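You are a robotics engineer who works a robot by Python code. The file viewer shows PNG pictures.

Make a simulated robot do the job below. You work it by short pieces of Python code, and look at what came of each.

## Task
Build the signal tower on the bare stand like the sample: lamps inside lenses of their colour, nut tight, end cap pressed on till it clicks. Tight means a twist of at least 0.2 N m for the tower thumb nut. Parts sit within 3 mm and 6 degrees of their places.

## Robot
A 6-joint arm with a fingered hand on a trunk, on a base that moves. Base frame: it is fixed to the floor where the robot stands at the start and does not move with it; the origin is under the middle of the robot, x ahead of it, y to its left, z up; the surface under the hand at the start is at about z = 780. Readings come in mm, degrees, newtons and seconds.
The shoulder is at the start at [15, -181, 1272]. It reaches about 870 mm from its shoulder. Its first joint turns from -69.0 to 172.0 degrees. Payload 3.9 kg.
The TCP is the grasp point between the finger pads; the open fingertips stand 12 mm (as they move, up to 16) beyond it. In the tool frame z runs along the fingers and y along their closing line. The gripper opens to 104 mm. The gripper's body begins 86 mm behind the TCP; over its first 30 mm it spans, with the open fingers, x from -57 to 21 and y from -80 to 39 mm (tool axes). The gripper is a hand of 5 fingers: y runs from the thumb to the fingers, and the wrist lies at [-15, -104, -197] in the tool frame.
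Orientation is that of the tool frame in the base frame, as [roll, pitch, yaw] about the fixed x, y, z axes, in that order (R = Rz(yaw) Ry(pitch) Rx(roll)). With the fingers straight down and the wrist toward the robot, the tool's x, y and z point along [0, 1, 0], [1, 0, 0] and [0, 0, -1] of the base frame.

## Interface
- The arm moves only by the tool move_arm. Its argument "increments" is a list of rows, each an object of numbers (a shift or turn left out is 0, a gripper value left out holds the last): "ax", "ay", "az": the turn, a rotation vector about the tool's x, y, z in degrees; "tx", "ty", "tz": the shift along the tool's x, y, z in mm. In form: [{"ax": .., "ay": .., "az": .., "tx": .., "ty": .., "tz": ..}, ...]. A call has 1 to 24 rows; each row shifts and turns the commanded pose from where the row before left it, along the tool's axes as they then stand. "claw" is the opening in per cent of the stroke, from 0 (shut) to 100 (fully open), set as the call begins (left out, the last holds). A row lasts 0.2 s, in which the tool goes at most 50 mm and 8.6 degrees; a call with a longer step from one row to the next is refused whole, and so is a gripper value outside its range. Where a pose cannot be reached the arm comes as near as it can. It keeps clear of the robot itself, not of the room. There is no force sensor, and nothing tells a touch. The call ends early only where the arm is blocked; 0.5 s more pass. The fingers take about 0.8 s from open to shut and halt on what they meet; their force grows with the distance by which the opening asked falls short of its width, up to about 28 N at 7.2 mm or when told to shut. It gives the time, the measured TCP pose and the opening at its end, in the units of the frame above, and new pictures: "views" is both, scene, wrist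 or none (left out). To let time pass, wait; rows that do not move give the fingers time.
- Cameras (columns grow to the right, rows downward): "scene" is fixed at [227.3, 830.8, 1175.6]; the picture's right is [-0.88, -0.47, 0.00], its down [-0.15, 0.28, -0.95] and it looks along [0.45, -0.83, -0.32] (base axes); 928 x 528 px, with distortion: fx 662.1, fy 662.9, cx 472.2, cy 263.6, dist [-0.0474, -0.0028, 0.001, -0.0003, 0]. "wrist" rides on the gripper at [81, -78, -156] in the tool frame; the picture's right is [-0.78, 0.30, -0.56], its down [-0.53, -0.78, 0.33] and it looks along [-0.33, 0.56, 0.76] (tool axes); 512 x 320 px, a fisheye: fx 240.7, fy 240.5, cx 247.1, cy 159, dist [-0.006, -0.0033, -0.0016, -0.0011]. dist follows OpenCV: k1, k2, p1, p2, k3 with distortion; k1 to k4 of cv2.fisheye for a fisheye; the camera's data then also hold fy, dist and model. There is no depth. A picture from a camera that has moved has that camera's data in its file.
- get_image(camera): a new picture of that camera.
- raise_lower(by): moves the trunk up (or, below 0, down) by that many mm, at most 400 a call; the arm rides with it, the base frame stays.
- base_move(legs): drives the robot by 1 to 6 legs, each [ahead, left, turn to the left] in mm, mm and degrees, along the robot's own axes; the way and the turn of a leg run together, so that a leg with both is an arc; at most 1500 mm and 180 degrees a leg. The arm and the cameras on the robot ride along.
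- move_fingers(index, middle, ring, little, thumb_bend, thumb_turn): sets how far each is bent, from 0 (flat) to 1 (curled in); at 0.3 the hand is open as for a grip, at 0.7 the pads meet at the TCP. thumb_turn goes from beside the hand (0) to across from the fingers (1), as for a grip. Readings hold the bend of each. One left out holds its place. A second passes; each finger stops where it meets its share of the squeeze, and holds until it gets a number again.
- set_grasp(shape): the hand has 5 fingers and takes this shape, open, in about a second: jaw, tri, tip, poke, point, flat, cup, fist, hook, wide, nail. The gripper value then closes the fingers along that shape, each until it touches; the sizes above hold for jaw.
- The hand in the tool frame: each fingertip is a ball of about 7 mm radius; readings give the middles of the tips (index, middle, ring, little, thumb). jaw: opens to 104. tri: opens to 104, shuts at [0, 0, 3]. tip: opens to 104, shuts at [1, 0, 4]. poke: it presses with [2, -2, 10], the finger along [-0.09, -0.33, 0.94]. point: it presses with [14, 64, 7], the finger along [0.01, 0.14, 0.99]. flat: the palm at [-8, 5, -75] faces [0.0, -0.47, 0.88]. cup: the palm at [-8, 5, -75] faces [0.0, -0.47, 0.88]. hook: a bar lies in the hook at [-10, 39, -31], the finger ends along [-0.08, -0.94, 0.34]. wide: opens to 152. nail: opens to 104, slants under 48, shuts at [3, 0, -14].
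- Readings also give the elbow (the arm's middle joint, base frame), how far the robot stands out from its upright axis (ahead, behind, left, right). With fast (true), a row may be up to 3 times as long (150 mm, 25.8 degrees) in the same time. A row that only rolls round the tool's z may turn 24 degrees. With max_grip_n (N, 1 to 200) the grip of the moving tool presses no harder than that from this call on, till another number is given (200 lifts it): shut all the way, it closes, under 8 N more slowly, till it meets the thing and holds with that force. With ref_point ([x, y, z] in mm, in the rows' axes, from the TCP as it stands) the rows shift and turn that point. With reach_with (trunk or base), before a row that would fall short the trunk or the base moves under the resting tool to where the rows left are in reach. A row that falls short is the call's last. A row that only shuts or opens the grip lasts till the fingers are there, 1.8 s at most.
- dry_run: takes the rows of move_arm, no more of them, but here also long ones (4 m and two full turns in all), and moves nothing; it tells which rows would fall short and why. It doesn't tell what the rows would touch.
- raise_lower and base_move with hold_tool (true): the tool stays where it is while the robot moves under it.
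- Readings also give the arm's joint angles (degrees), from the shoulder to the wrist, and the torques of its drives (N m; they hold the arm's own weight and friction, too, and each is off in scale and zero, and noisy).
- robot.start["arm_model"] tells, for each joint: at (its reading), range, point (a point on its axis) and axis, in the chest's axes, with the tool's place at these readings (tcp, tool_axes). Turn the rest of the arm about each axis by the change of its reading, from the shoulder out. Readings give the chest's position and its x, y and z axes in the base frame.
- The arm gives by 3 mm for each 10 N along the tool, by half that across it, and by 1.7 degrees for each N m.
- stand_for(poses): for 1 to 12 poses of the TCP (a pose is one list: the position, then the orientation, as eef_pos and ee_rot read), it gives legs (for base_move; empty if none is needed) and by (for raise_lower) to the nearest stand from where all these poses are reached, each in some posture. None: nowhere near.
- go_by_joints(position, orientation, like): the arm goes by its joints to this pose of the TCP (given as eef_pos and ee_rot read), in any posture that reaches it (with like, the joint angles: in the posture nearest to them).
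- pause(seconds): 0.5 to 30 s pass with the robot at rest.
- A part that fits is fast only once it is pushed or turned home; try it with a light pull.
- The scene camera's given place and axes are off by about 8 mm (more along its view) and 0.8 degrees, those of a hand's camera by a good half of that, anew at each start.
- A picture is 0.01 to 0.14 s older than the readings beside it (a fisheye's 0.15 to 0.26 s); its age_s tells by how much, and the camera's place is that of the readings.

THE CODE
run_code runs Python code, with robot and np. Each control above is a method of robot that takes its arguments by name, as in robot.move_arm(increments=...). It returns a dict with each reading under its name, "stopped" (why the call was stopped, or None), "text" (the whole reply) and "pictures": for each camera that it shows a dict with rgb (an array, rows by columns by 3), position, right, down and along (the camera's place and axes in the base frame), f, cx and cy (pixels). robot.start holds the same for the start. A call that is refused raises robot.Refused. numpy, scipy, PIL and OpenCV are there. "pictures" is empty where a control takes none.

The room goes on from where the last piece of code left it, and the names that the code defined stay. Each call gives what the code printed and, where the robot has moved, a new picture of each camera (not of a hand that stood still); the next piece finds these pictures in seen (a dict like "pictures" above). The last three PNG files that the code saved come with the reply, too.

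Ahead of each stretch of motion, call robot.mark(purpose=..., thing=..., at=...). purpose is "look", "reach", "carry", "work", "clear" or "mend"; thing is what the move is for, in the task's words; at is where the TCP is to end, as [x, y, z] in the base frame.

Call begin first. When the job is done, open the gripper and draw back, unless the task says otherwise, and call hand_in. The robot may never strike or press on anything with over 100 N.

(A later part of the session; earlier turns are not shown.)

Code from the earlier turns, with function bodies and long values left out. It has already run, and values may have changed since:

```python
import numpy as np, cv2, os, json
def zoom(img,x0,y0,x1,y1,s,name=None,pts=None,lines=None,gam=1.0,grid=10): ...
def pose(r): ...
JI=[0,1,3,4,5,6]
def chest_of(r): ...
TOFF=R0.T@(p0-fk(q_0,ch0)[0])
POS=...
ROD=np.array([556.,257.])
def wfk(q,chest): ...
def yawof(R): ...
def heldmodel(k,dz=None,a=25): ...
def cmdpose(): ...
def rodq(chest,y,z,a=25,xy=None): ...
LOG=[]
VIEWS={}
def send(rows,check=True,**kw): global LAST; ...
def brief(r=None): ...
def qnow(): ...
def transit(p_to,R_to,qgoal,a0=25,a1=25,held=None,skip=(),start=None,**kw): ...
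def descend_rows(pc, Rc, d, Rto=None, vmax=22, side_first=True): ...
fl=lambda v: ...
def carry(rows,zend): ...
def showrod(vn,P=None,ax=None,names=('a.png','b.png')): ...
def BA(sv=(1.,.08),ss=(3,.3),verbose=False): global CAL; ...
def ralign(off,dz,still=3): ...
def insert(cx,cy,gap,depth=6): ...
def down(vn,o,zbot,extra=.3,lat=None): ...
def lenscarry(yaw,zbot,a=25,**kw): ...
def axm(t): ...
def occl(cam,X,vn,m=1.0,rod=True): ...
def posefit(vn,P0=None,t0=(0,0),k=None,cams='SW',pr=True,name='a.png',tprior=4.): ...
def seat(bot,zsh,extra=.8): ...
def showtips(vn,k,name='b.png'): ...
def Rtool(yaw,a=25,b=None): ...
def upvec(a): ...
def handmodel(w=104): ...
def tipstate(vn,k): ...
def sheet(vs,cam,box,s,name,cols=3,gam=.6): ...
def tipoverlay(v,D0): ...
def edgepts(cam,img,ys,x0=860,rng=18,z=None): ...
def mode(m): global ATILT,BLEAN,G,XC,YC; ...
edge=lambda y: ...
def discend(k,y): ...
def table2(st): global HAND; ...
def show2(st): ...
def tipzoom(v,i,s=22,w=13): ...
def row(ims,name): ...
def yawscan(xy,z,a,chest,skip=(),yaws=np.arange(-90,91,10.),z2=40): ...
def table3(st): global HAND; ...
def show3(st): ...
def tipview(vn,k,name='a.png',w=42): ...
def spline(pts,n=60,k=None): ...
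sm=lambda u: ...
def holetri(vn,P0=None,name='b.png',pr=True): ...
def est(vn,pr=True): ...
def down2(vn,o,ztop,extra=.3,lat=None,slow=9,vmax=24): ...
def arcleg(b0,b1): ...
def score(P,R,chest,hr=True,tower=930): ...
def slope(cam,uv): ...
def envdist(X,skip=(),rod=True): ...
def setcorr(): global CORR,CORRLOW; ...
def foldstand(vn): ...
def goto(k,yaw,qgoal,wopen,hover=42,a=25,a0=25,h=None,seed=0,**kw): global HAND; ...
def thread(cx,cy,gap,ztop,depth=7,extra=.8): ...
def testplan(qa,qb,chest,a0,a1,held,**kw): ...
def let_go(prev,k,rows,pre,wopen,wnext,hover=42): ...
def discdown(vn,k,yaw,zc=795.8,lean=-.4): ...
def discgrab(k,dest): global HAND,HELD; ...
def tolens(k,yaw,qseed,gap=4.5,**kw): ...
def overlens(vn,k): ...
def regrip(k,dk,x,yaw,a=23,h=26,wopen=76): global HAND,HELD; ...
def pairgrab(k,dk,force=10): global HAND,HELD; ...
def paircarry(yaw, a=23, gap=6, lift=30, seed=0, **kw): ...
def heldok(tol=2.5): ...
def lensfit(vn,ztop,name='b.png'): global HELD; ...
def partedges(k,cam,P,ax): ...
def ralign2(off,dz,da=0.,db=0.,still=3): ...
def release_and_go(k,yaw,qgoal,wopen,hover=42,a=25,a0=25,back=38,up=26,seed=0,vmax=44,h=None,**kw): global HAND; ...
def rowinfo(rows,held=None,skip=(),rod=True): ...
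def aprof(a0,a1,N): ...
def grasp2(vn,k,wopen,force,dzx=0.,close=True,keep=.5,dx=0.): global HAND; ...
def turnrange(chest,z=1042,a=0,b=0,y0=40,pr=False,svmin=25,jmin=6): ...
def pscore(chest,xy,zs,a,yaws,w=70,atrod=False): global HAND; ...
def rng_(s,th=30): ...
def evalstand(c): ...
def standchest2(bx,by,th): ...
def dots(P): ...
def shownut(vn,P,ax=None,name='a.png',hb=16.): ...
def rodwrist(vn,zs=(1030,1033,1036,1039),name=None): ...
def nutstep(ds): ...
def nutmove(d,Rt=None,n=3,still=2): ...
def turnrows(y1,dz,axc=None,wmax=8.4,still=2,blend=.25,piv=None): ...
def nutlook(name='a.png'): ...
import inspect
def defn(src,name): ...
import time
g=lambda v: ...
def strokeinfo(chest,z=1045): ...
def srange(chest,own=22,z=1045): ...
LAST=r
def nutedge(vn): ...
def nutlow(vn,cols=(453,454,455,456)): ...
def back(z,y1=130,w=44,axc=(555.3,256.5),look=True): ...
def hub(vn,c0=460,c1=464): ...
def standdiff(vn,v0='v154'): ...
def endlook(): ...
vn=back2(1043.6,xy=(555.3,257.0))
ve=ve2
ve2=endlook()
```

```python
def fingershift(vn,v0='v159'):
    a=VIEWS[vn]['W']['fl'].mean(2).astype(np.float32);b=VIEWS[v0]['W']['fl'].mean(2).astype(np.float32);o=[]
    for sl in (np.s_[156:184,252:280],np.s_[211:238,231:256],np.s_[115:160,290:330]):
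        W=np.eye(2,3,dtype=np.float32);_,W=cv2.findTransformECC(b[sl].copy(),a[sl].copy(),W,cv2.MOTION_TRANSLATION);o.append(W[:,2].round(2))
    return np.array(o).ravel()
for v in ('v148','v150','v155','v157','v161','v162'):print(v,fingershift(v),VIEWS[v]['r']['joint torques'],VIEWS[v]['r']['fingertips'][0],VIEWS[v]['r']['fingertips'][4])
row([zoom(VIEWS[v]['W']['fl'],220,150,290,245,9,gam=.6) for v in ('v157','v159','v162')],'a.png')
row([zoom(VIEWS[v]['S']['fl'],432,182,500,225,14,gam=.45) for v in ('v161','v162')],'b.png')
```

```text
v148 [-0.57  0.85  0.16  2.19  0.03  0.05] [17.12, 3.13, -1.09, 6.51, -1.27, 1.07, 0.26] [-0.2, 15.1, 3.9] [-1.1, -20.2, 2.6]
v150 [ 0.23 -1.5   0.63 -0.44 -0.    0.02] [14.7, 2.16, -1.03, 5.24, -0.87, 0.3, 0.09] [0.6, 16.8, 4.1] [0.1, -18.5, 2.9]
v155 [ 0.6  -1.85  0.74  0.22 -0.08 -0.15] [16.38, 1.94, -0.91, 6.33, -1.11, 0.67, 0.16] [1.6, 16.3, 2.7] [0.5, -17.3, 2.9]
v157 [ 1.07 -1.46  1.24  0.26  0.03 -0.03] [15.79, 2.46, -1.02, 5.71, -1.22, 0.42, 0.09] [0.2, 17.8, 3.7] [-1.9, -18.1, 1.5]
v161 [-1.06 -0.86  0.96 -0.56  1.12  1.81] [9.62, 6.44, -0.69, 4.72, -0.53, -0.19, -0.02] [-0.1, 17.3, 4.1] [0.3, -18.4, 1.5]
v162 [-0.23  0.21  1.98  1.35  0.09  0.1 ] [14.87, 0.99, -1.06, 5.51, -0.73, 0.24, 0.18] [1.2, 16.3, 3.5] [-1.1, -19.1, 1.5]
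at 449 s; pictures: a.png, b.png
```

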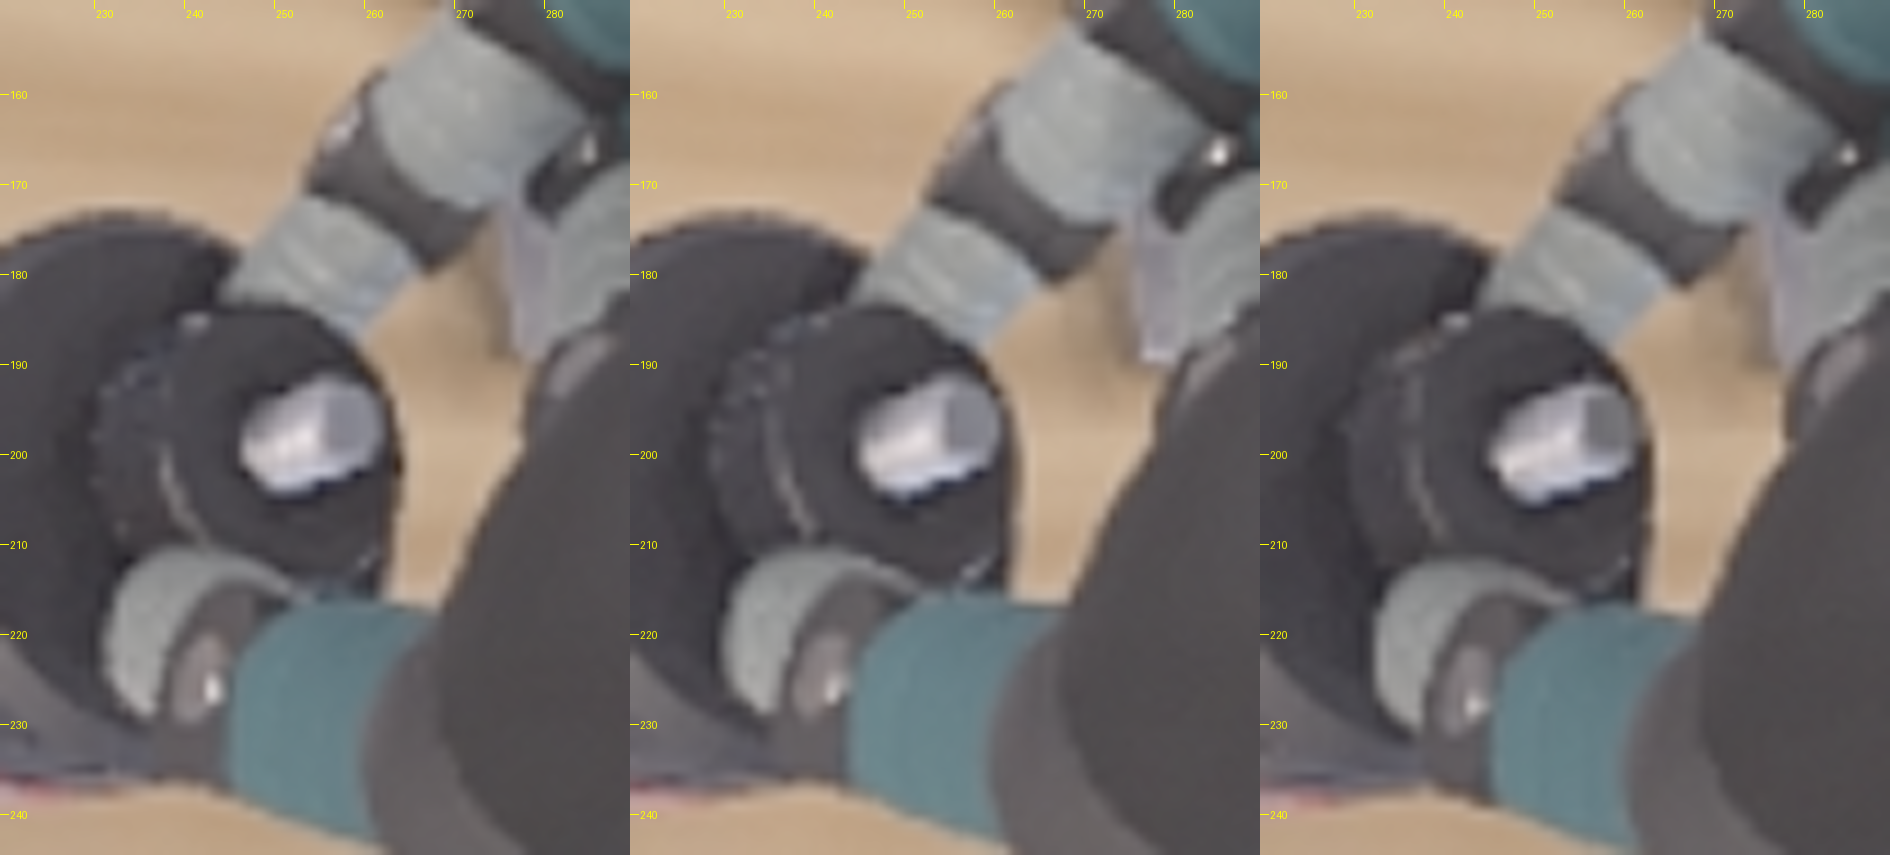

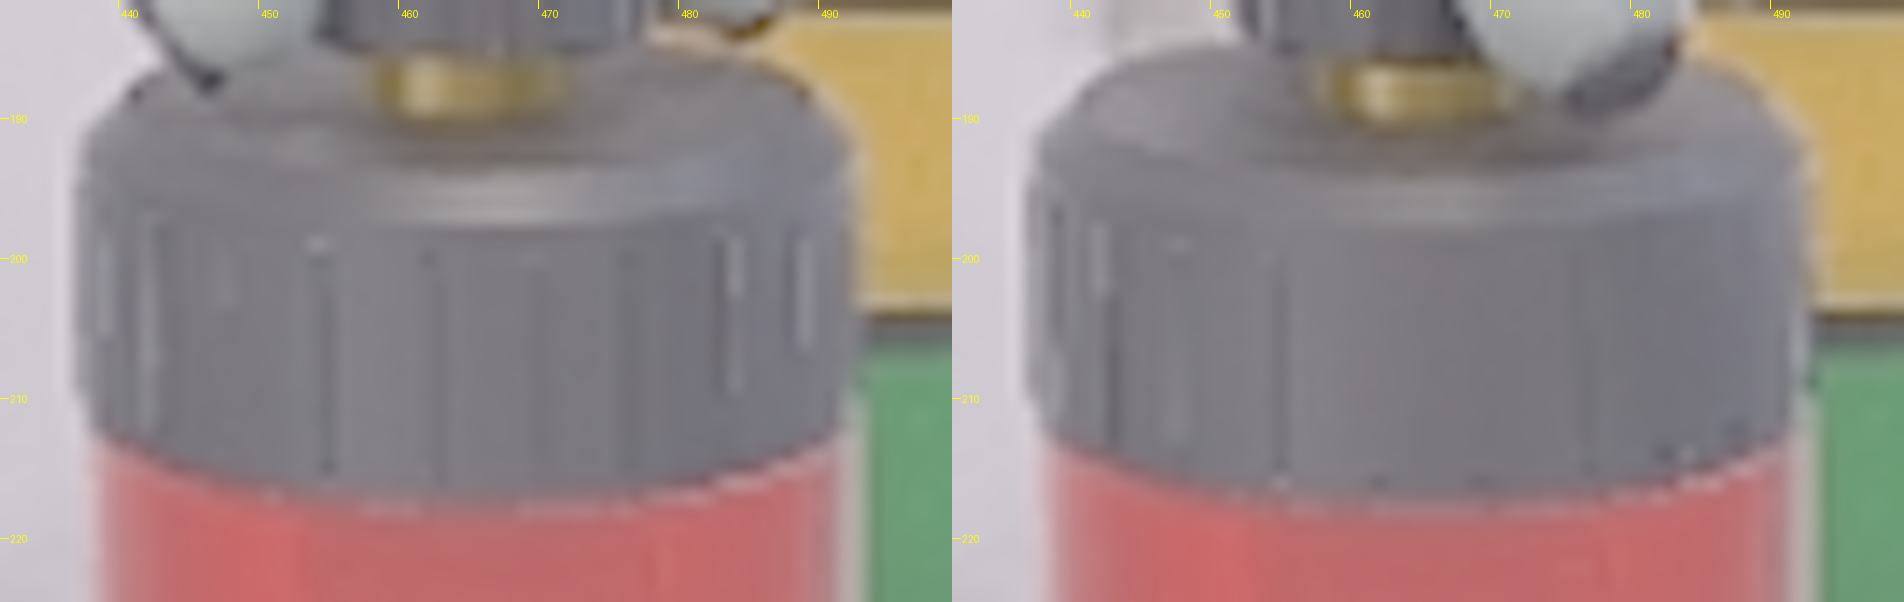

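```python
for i in range(3):
    r=robot.get_image(camera='scene');print(r.get('joint torques'),r.get('fingertips'))
vn=back2(1042.9,y1=70,xy=(555.3,257.4))
row([zoom(VIEWS[v]['S']['fl'],434,160,498,215,11,gam=.5) for v in ('v162',vn)]+[zoom(VIEWS[vn]['W']['fl'],220,170,275,225,10,gam=.5)],'a.png')
```

```text
None None
None None
None None
rows 8 ikerr 0.2 {'arm': 123, 'hand': 229, 'own': 39, 'sv': 69, 'jm': 8, 'L': 2, 'turn': 97} max dq [ 4. 10.  0.  8. 21.  6. 13.]
from -30 shift [ 0.19 -0.69  1.36] [ 3.  8. 18. 21. 21. 18.  8.  3.]
t 452.4 p [ 554.3  257.2 1043.6] yaw 70.0 up [ 0.    0.01 -1.  ] w 43.5 tips [-0.1, 28.8, 3.2] [-1.0, -30.2, 2.9] q [17.7, 38.9, 0.0, 106.4, 47.1, -83.0, -5.1] tq [11.03, 9.87, -0.31, 5.44, -0.57, 0.69, 0.08]
v163 VX [ 0.17 -0.17 -0.28 -0.01 -0.   -0.07] stc1(0.5,-0.0) stc3(-0.2,-0.1) stc4(0.1,0.0) matFL(-0.6,-0.1)
true [ 555.04  257.19 1043.14] rod in tool [ 0.67 -0.02 -0.93] low 187.99 nut top 1044.07
at 452 s; pictures: scene, wrist, a.png
```

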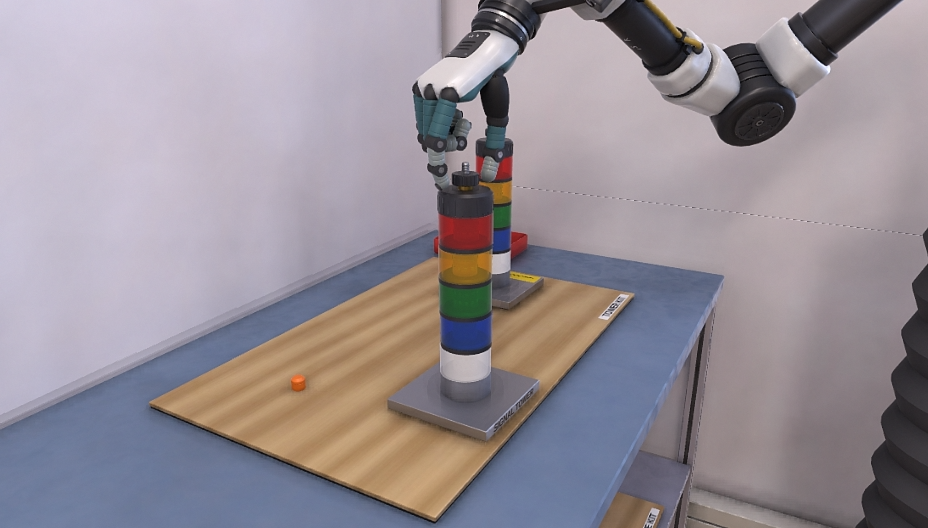

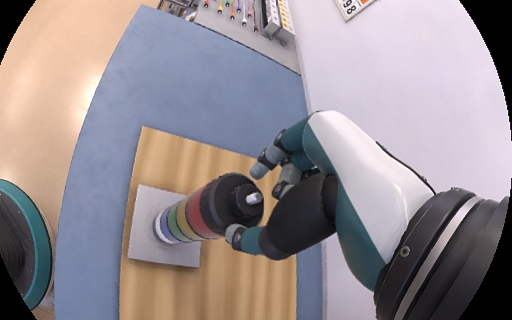

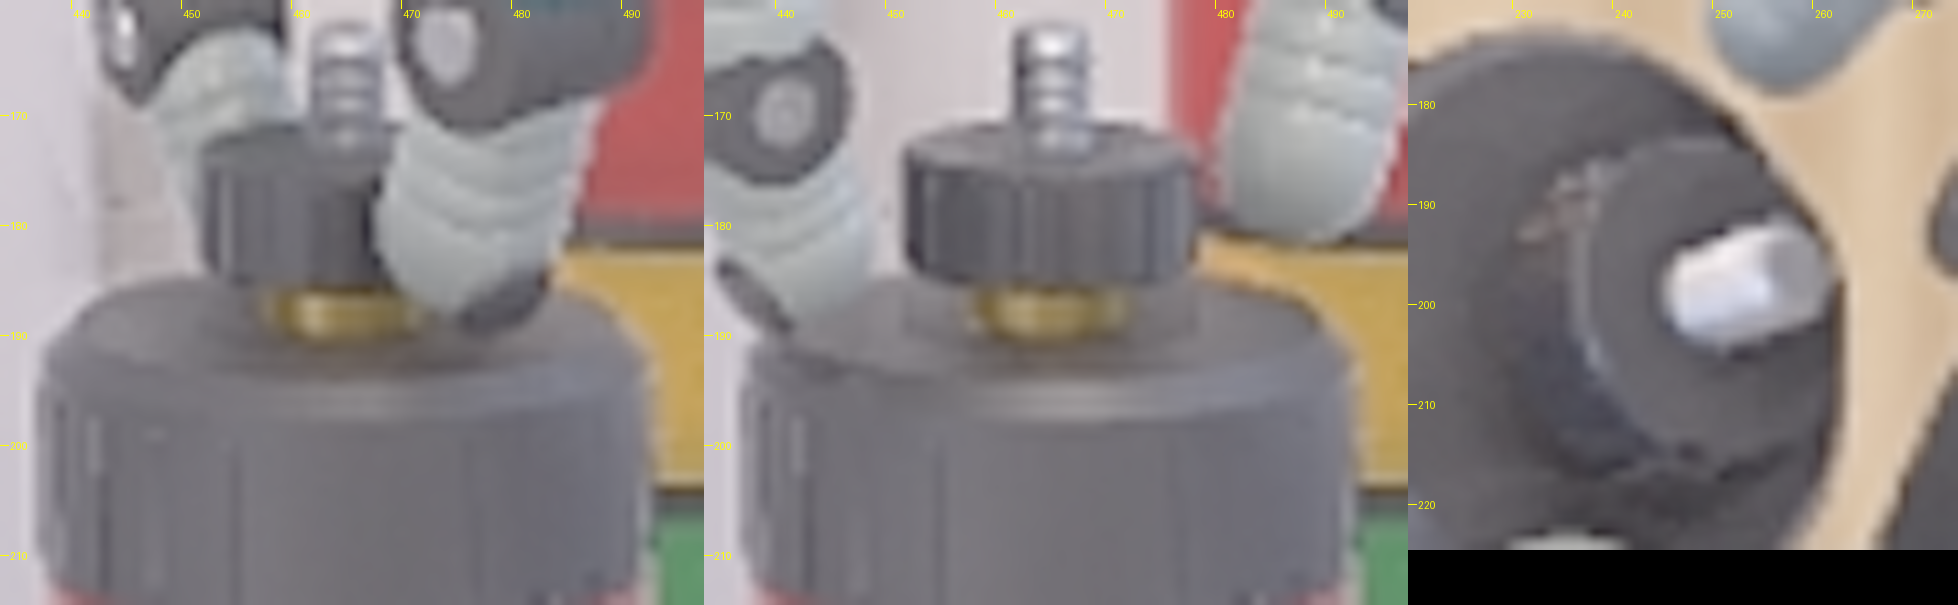

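```python
pc,Rc=cmdpose()
robot.mark(purpose='work',thing='tower thumb nut',at=fl(pc-[0,0,1.2]))
rows=[{'tz':1.0},{},{},{},{'az':3},{'az':5},{'az':6,'tz':.3},{'az':6},{'az':5},{'az':3},{},{}]
send(rows,claw=0,max_grip_n=200);brief();ve=endlook()
print(fingershift(ve))
row([zoom(VIEWS[v]['S']['fl'],434,160,498,215,11,gam=.5) for v in ('v163',ve)]+[zoom(VIEWS[ve]['W']['fl'],220,150,290,245,7,gam=.6)],'a.png')
```

```text
t 456.3 p [ 555.6  257.  1042.4] yaw 42.2 up [-0.    0.01 -1.  ] w 17.3 tips [0.6, 16.1, 4.1] [-2.0, -17.2, 2.0] q [17.5, 28.0, 0.0, 109.5, 20.0, -89.1, 17.2] tq [12.39, 8.31, -0.63, 5.33, -1.5, 0.34, 0.06]
v164 VX [ 0.58  0.71  0.31  0.05 -0.03  0.07] stc3(-0.2,-0.2) stc4(-0.4,0.2) matFL(0.4,0.3) matBL(0.2,0.1)
rod in tool [-1.7  -0.73 -2.44] hub 188.11 lag 0.25 stand [-0.07 -0.03 -0.01 -0.04  0.07 -0.07]
[-2.39 -2.12  4.18 -1.46  1.19  2.01]
at 456 s; pictures: scene, wrist, a.png
```

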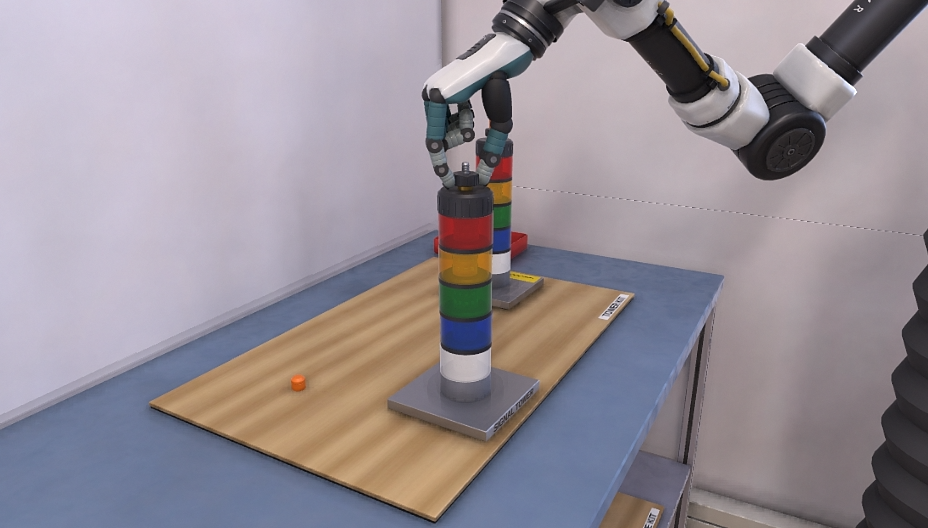

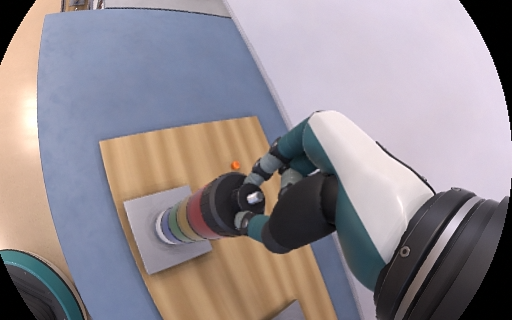

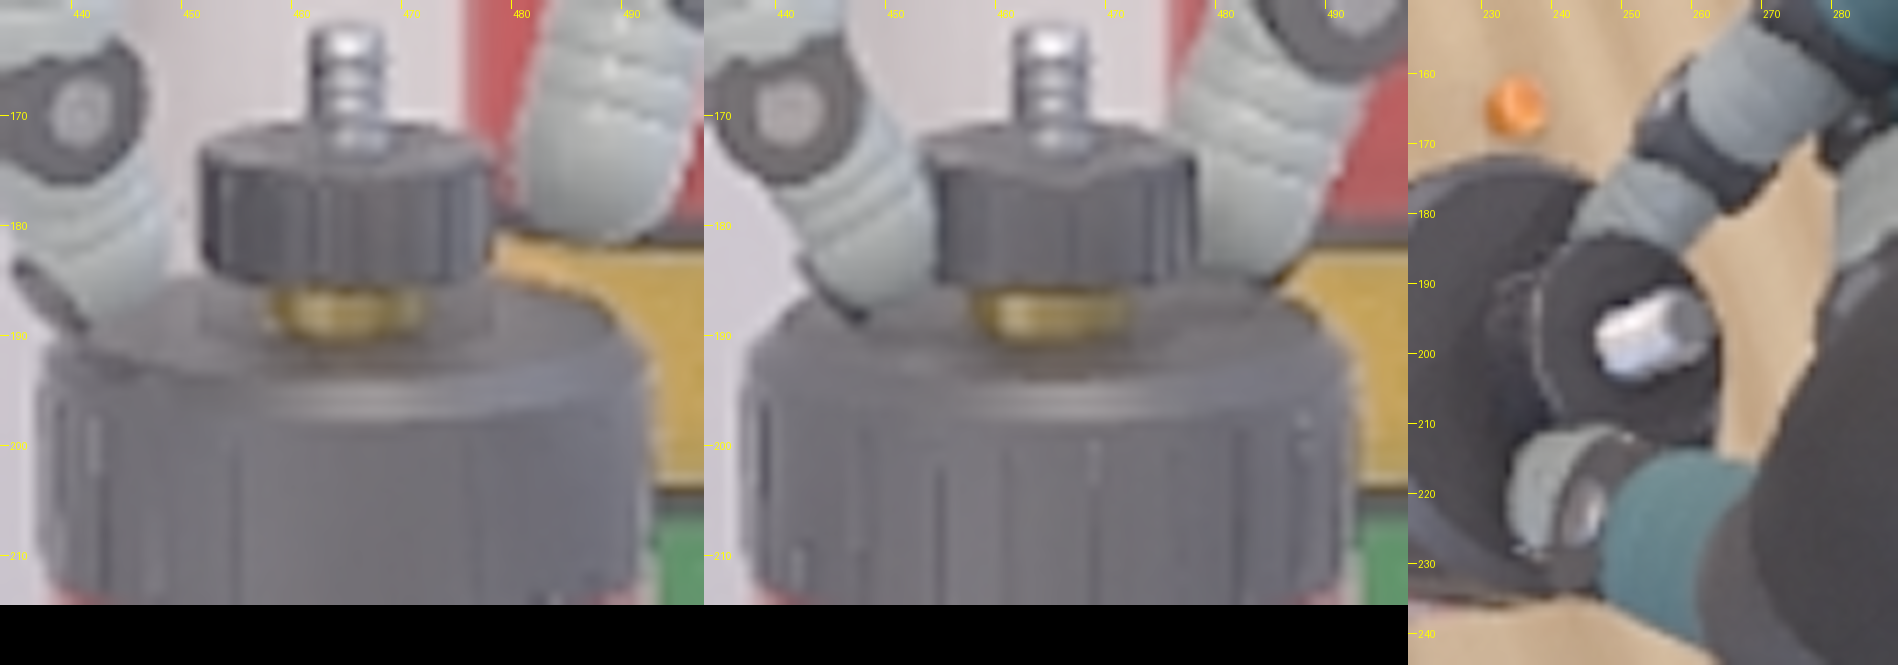

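```python
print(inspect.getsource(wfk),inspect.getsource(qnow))
ch=chest_of(LAST);tp,tR,pts,axs=wfk(qnow()[None],ch);tp=tp+tR@TOFF
print('axes in tool',(axs[0]@tR[0]).round(3));print('lever',(np.cross(axs[0],tp[0]-pts[0])@tR[0]).round(1))
print(len(LOG))
for r in LOG[-26:]:
    print(r['time_s'],round(float(yawof(pose(r)[1]))),r['grip_width'],r['joint torques'])
```

```text
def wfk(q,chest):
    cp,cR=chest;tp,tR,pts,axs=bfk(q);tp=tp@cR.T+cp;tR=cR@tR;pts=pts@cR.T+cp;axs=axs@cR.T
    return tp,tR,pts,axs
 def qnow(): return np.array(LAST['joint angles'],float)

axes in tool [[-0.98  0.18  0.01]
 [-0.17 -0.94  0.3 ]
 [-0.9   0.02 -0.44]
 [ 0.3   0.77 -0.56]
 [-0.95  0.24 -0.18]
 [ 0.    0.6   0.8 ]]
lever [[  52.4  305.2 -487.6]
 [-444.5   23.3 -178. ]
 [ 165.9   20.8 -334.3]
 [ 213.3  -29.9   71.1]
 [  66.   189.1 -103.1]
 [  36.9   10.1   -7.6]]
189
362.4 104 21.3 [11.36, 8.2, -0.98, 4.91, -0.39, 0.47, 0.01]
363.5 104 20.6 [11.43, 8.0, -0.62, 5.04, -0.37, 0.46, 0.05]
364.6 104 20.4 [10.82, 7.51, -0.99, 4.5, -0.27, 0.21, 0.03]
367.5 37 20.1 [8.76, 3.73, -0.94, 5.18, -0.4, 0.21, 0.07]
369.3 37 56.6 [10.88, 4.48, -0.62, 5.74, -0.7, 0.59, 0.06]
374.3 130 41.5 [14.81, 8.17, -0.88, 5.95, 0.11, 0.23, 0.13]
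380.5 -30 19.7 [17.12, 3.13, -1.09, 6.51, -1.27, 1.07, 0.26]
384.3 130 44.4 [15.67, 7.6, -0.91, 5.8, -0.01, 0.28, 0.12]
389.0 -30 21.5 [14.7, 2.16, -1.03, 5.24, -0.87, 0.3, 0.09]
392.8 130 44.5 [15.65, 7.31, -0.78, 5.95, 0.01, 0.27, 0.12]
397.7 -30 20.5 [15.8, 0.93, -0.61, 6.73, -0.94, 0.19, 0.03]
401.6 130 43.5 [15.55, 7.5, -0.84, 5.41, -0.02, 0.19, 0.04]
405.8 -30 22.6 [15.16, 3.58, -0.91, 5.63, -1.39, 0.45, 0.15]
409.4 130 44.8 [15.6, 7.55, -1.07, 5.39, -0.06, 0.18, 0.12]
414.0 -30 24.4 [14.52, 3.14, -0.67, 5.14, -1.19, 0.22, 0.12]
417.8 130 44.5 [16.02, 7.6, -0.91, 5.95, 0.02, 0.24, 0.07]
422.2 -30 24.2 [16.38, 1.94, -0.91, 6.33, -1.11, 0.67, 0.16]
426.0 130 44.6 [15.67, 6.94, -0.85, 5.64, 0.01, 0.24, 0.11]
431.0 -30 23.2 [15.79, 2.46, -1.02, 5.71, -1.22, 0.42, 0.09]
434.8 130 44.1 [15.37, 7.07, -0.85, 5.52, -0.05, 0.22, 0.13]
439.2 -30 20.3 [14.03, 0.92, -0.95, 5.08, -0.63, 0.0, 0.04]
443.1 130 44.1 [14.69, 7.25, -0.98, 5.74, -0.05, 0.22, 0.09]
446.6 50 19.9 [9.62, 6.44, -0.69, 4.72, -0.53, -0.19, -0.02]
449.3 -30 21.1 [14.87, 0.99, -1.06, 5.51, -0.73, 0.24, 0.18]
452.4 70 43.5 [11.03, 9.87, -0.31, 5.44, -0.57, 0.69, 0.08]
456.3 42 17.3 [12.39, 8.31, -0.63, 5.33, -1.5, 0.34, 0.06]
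at 456 s; pictures: none, as the robot has not moved
```

```python
def wrench(r,free):
    ch=chest_of(r);tp,tR,pts,axs=wfk(np.array(r['joint angles'],float)[None],ch);tp=tp+tR@TOFF;c=tp[0]+tR[0]@[0,0,3.5]
    A=np.hstack([np.cross(axs[0],c-pts[0])@tR[0]/1000,axs[0]@tR[0]]);d=(np.array(r['joint torques'])-np.array(free))[JI];s=np.array([.8,.8,.45,.12,.12,.03])
    M=np.vstack([A/s[:,None],np.diag([.1,.1,.1,1/.08,1/.03,.2])]);x=np.linalg.lstsq(M,np.r_[d/s,np.zeros(6)],rcond=None)[0];sd=np.sqrt(np.diag(np.linalg.inv(M.T@M)));return x.round(2),sd.round(2)
print(wrench(LAST,[11.3,7.9,0,6.,-.79,.66,.09]))
pc,Rc=cmdpose()
robot.mark(purpose='work',thing='tower thumb nut',at=fl(pc))
rows=[{'az':3,'tx':.4},{'az':6,'tx':.3},{'az':7},{'az':7},{'az':6},{'az':3}]
send(rows);brief();ve2=endlook()
print(fingershift(ve2,ve))
row([zoom(VIEWS[v]['S']['fl'],434,160,498,215,11,gam=.5) for v in (ve,ve2)]+[zoom(VIEWS[ve2]['W']['fl'],220,150,290,245,7,gam=.6)],'a.png')
```

```text
(array([-2.86, -0.53, -0.43,  0.01, -0.  ,  0.11]), array([0.51, 1.02, 1.14, 0.08, 0.03, 0.04]))
t 458.1 p [ 553.9  257.7 1040.6] yaw 10.6 up [ 0. -0. -1.] w 16.6 tips [1.7, 16.2, 3.1] [-3.6, -17.2, 2.4] q [22.6, 14.3, 0.0, 104.1, -9.5, -97.6, 35.9] tq [12.85, 4.9, -1.01, 6.98, -1.36, 0.3, 0.26]
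v165 VX [ 1.89  1.04 -0.08  0.07 -0.07 -0.02] stc2(0.5,-0.4) stc3(-0.2,0.2) stc4(-0.1,0.4) matFL(0.2,0.3) matBL(-0.3,-0.1)
rod in tool [-0.83 -0.72 -2.31] hub 188.20 lag 0.81 stand [-0.03 -0.01 -0.04 -0.06  0.27 -0.26]
[-0.41 -0.13  0.98  0.7  -0.36 -0.24]
at 458 s; pictures: scene, wrist, a.png
```

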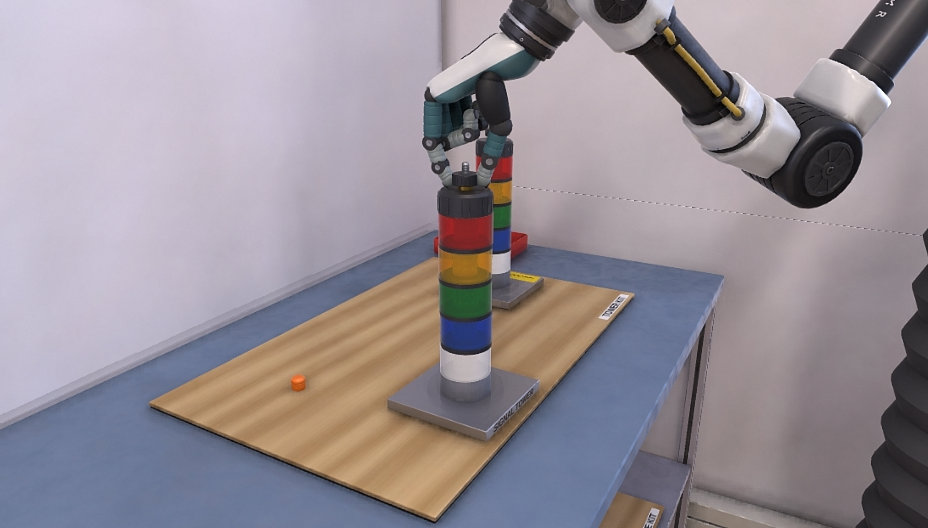

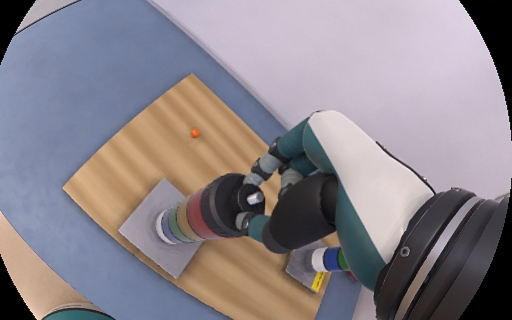

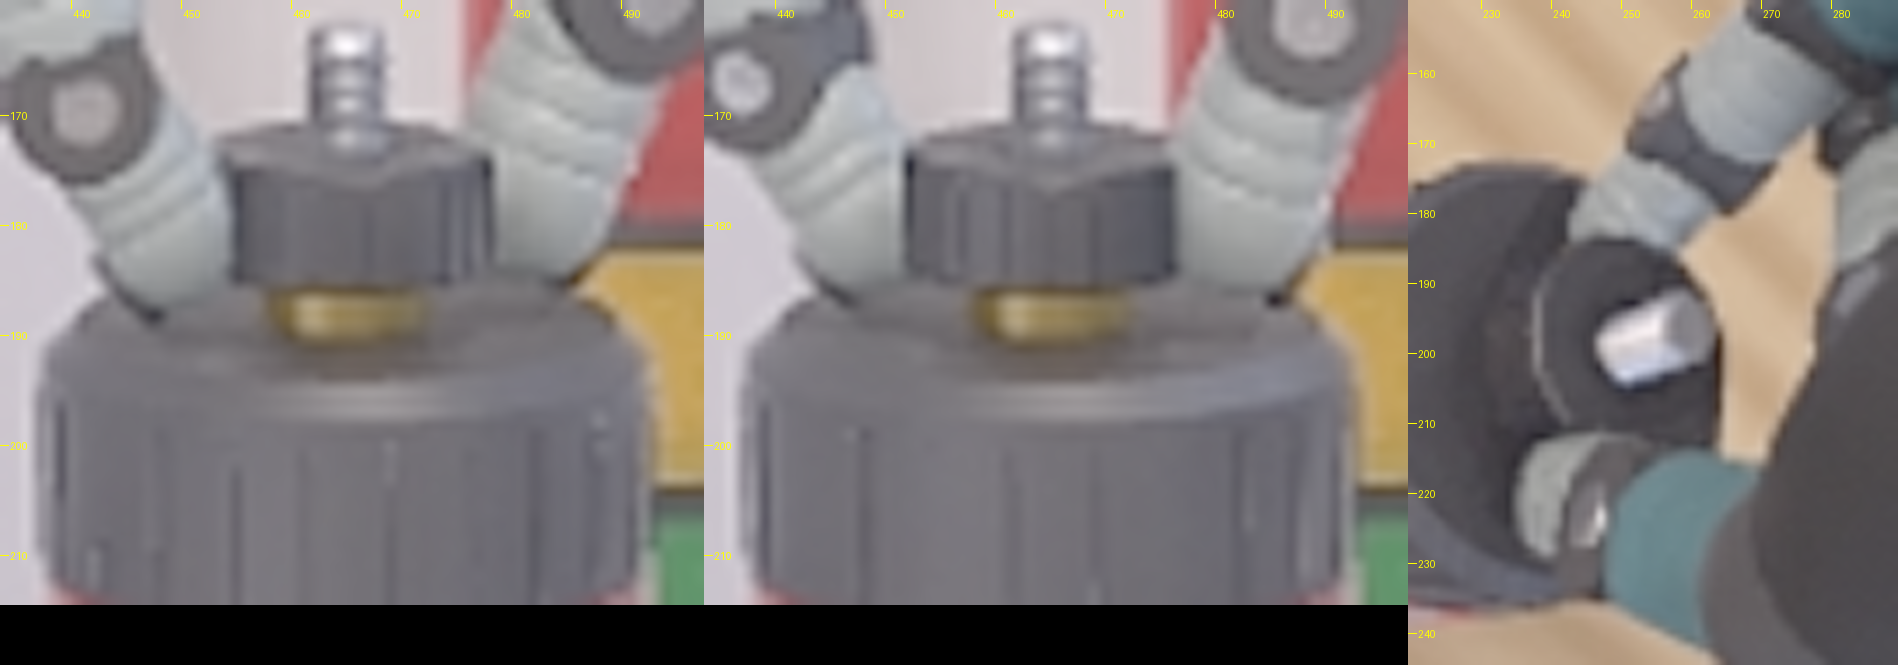

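```python
print(wrench(LAST,[13.2,5.,0,6.1,-1.,.55,.09]))
ve=ve2;pc,Rc=cmdpose()
robot.mark(purpose='work',thing='tower thumb nut',at=fl(pc))
rows=[{'az':3},{'az':5},{'az':6},{'az':5},{'az':3}]
send(rows);brief();ve2=endlook()
print(wrench(LAST,[14.3,3.4,0,6.,-1.05,.45,.09]))
print(fingershift(ve2,ve))
row([zoom(VIEWS[v]['S']['fl'],434,160,498,215,11,gam=.5) for v in (ve,ve2)]+[zoom(VIEWS[ve2]['W']['fl'],220,150,290,245,7,gam=.6)],'a.png')
```

```text
(array([-0.69, -1.88, -2.15, -0.01,  0.  ,  0.25]), array([0.5 , 1.08, 1.1 , 0.08, 0.03, 0.04]))
t 459.6 p [ 554.2  257.8 1040.4] yaw -11.3 up [-0. -0. -1.] w 16.9 tips [1.3, 16.5, 3.7] [-2.1, -18.1, 2.0] q [27.5, 8.2, 0.0, 95.6, -25.4, -102.6, 50.9] tq [14.27, 1.45, -0.89, 6.43, -1.04, 0.29, 0.49]
v166 VX [ 2.21  0.28 -0.6   0.06 -0.07  0.23] stc2(0.5,-0.3) stc3(-0.4,0.3) stc4(-0.2,0.7) matFR(0.2,0.2) matFL(0.1,-0.1) matBL(0.1,0.1)
rod in tool [-1.27 -0.95 -1.8 ] hub 188.24 lag 1.04 stand [-0.05  0.07 -0.11  0.03  0.28 -0.21]
(array([ 1.27, -2.36, -1.05, -0.02, -0.  ,  0.46]), array([0.48, 1.11, 1.08, 0.08, 0.03, 0.04]))
[ 1.11  0.56 -1.21  0.46 -0.25 -0.05]
at 460 s; pictures: scene, wrist, a.png
```

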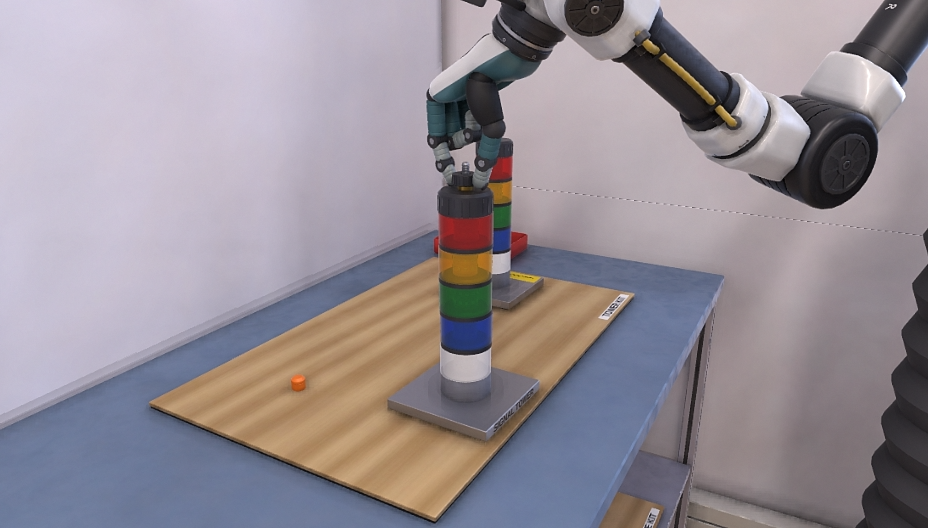

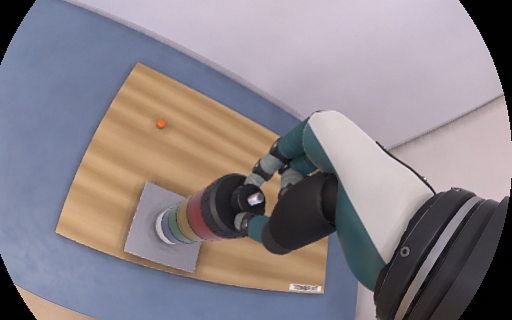

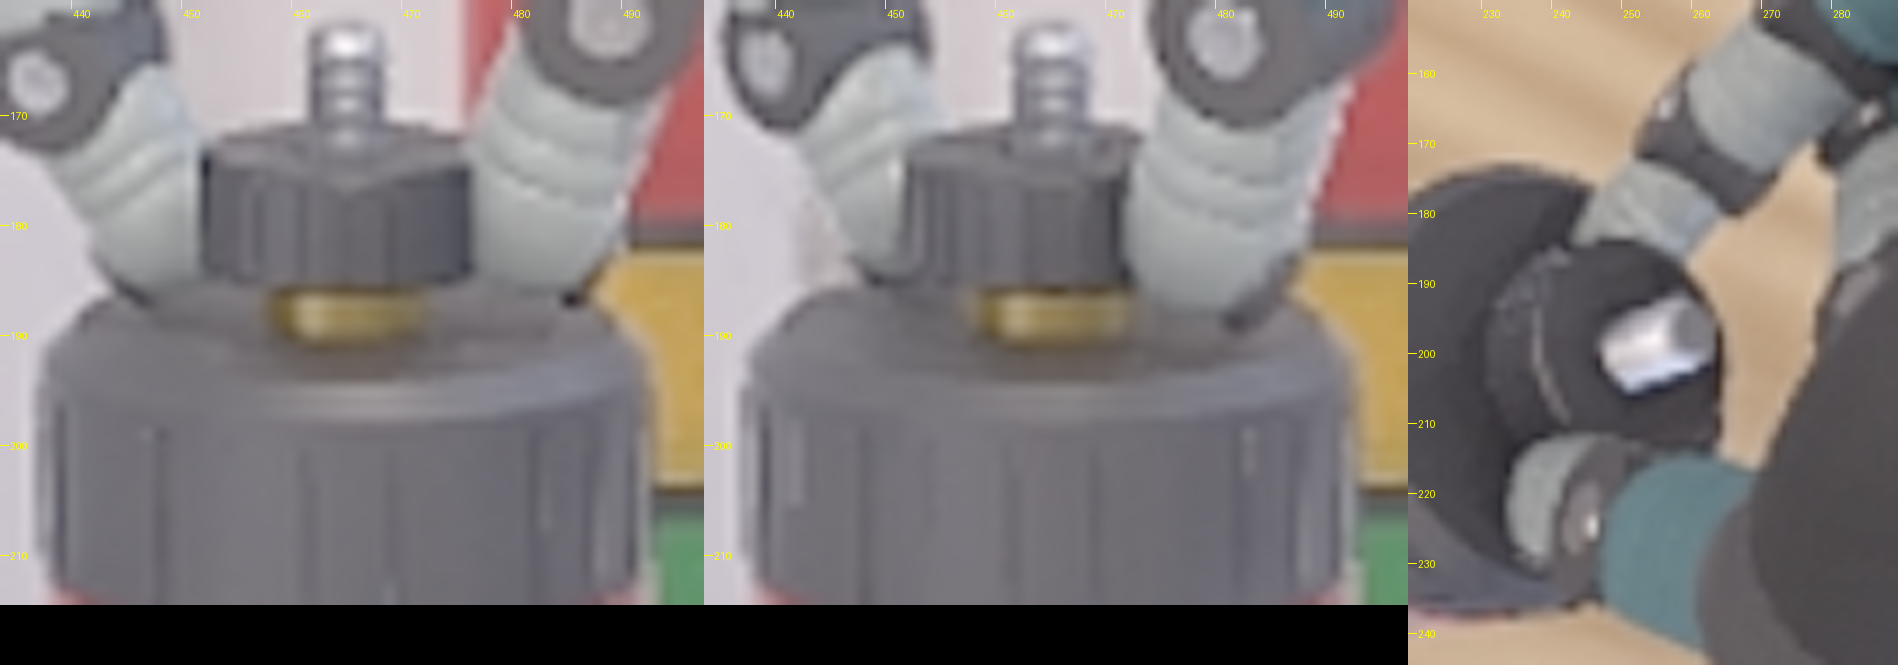

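```python
TOWER=1028
def chest3(bx,by,th,dz=0):
    c=standchest2(bx,by,th);return c[0]+[0,0,dz],c[1]
t0=time.time();RES=[]
YS=np.arange(-90,131,10.)
for bx,by,th in [(55,by,th) for by in (180,260,340,420) for th in (-15,0,15,30,45)]:
    for dz in (0,-40,-80):
        c=chest3(bx,by,th,dz);o=[]
        for a in (0,15):
            s1=pscore(c,POS['end'],(797,850),a,YS,w=34)[0];s2=pscore(c,ROD,(1052,1085),a,YS,w=34,atrod=True)[0]
            o.append((a,rng_(s1,24),int(s1.max()),rng_(s2,24),int(s2.max())));RES.append((min(s1.max(),s2.max()),bx,by,th,dz,a))
        if max(v[2] for v in o)>15:print(bx,by,th,dz,o)
print(time.time()-t0)
```

```text
55 180 30 -80 [(0, 'max6@-10', 6, 'max-42@10', -42), (15, 'max18@-40', 18, 'max-44@0', -44)]
55 180 45 -40 [(0, 'max16@-30', 16, '60..130', 71), (15, 'max23@-50', 23, '70..110', 72)]
55 180 45 -80 [(0, 'max21@-40', 21, '60..120', 71), (15, '-60..-60', 31, '70..100', 71)]
55 260 15 -80 [(0, 'max11@0', 11, 'max-99@-90', -99), (15, 'max16@-40', 16, 'max-50@0', -50)]
55 260 30 0 [(0, 'max14@-10', 14, '50..100', 66), (15, 'max20@-40', 20, '20..90', 86)]
55 260 30 -40 [(0, '-20..-20', 27, '60..100', 52), (15, '-50..-50', 29, '20..80', 80)]
55 260 30 -80 [(0, '-40..-20', 37, '70..90', 36), (15, '-60..-50', 41, '30..80', 71)]
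55 260 45 0 [(0, '-40..-30', 33, '130..130', 38), (15, '-60..-50', 40, '110..120', 60)]
55 260 45 -40 [(0, '-50..-40', 32, '130..130', 31), (15, '-80..-50', 45, '110..120', 52)]
55 260 45 -80 [(0, '-60..-40', 28, '130..130', 31), (15, '-90..-50', 42, '110..120', 48)]
55 340 15 -40 [(0, '-10..-10', 32, 'max1@60', 1), (15, 'max16@-40', 16, '30..50', 31)]
55 340 15 -80 [(0, '-30..-10', 34, 'max-33@-50', -33), (15, '-60..-60', 28, 'max13@40', 13)]
55 340 30 0 [(0, '-30..-10', 38, '90..120', 78), (15, '-60..-50', 32, '70..100', 80)]
55 340 30 -40 [(0, '-50..-10', 46, '90..120', 71), (15, '-70..-50', 41, '70..100', 71)]
55 340 30 -80 [(0, '-60..-10', 58, '90..110', 57), (15, '-80..-50', 51, '70..90', 61)]
55 340 45 0 [(0, '-60..-30', 42, 'max3@-50', 3), (15, '-80..-50', 53, '130..130', 29)]
55 340 45 -40 [(0, '-70..-40', 41, 'max8@-60', 8), (15, '-90..-50', 53, 'max9@130', 9)]
55 340 45 -80 [(0, '-90..-40', 39, 'max8@-60', 8), (15, '-90..-50', 45, 'max0@130', 0)]
55 420 0 -80 [(0, 'max22@0', 22, 'max-20@0', -20), (15, '-40..-40', 24, 'max-27@-20', -27)]
55 420 15 0 [(0, 'max22@0', 22, '10..90', 84), (15, 'max21@-40', 21, '-10..70', 92)]
55 420 15 -40 [(0, '-30..-10', 39, '30..80', 77), (15, '-60..-60', 29, '0..70', 86)]
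55 420 15 -80 [(0, '-50..-10', 48, '40..80', 60), (15, '-70..-60', 40, '0..60', 75)]
55 420 30 0 [(0, '-50..-10', 50, '120..130', 48), (15, '-70..-40', 43, '90..110', 65)]
55 420 30 -40 [(0, '-60..-10', 57, '120..130', 42), (15, '-90..-40', 52, '90..100', 60)]
55 420 30 -80 [(0, '-70..-10', 68, '120..120', 42), (15, '-90..-40', 66, '90..100', 56)]
55 420 45 0 [(0, '-70..-30', 54, 'max-99@-90', -99), (15, '-90..-50', 64, 'max-99@-90', -99)]
55 420 45 -40 [(0, '-90..-40', 50, 'max-99@-90', -99), (15, '-90..-50', 56, 'max-99@-90', -99)]
55 420 45 -80 [(0, '-90..-50', 37, 'max-99@-90', -99), (15, '-90..-60', 42, 'max-99@-90', -99)]
54.53391194343567
at 460 s; pictures: none, as the robot has not moved
```

```python
YS=np.arange(-70,131,10.)
for bx,by,th in [(50,by,th) for by in (320,360,400) for th in (20,25,30,35)]:
    c=chest3(bx,by,th,0);s1,Q1=pscore(c,POS['end'],(797,850),0,YS,w=34);s2,Q2=pscore(c,ROD,(1052,1085),0,YS,w=34,atrod=True)
    print(bx,by,th,rng_(s1,28),int(s1.max()),Q1[s1.argmax()].round(),rng_(s2,36),int(s2.max()))
HAND=handmodel(34);c=chest3(52,370,27)
o=yawscan(POS['end'],797,0,c,skip=('end',),yaws=np.arange(-60,21,10.))
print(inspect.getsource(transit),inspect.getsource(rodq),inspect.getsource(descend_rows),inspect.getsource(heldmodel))
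```

```text
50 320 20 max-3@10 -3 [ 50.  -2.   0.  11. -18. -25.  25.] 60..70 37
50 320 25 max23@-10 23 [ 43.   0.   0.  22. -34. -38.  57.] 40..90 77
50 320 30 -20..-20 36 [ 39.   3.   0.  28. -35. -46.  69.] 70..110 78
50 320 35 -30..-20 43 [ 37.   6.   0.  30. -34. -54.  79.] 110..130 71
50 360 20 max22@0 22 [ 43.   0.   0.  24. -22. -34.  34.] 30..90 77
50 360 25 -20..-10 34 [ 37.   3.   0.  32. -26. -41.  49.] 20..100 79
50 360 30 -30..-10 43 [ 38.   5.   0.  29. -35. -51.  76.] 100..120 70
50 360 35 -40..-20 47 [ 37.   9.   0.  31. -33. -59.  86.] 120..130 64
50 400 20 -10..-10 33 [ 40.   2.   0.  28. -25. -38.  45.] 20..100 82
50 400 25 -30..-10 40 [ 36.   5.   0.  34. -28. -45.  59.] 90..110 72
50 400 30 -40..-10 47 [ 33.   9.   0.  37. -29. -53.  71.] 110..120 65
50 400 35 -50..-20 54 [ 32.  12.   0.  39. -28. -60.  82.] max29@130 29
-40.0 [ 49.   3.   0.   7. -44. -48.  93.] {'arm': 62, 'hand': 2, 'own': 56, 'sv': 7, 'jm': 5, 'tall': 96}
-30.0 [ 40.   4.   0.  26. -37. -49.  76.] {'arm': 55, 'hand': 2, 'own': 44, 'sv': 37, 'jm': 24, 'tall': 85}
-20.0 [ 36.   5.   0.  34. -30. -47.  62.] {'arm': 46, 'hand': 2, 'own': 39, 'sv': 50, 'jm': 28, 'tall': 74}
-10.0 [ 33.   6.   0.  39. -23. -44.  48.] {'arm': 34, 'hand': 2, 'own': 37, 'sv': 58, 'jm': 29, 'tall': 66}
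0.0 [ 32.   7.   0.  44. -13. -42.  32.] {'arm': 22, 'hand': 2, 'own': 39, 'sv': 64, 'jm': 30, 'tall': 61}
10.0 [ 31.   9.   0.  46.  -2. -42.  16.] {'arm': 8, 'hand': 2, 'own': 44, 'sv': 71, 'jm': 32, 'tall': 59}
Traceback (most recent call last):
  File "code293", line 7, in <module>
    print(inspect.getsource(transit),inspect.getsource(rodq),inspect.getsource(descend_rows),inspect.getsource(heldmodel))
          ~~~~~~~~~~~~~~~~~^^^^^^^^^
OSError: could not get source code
at 460 s; pictures: none, as the robot has not moved
```

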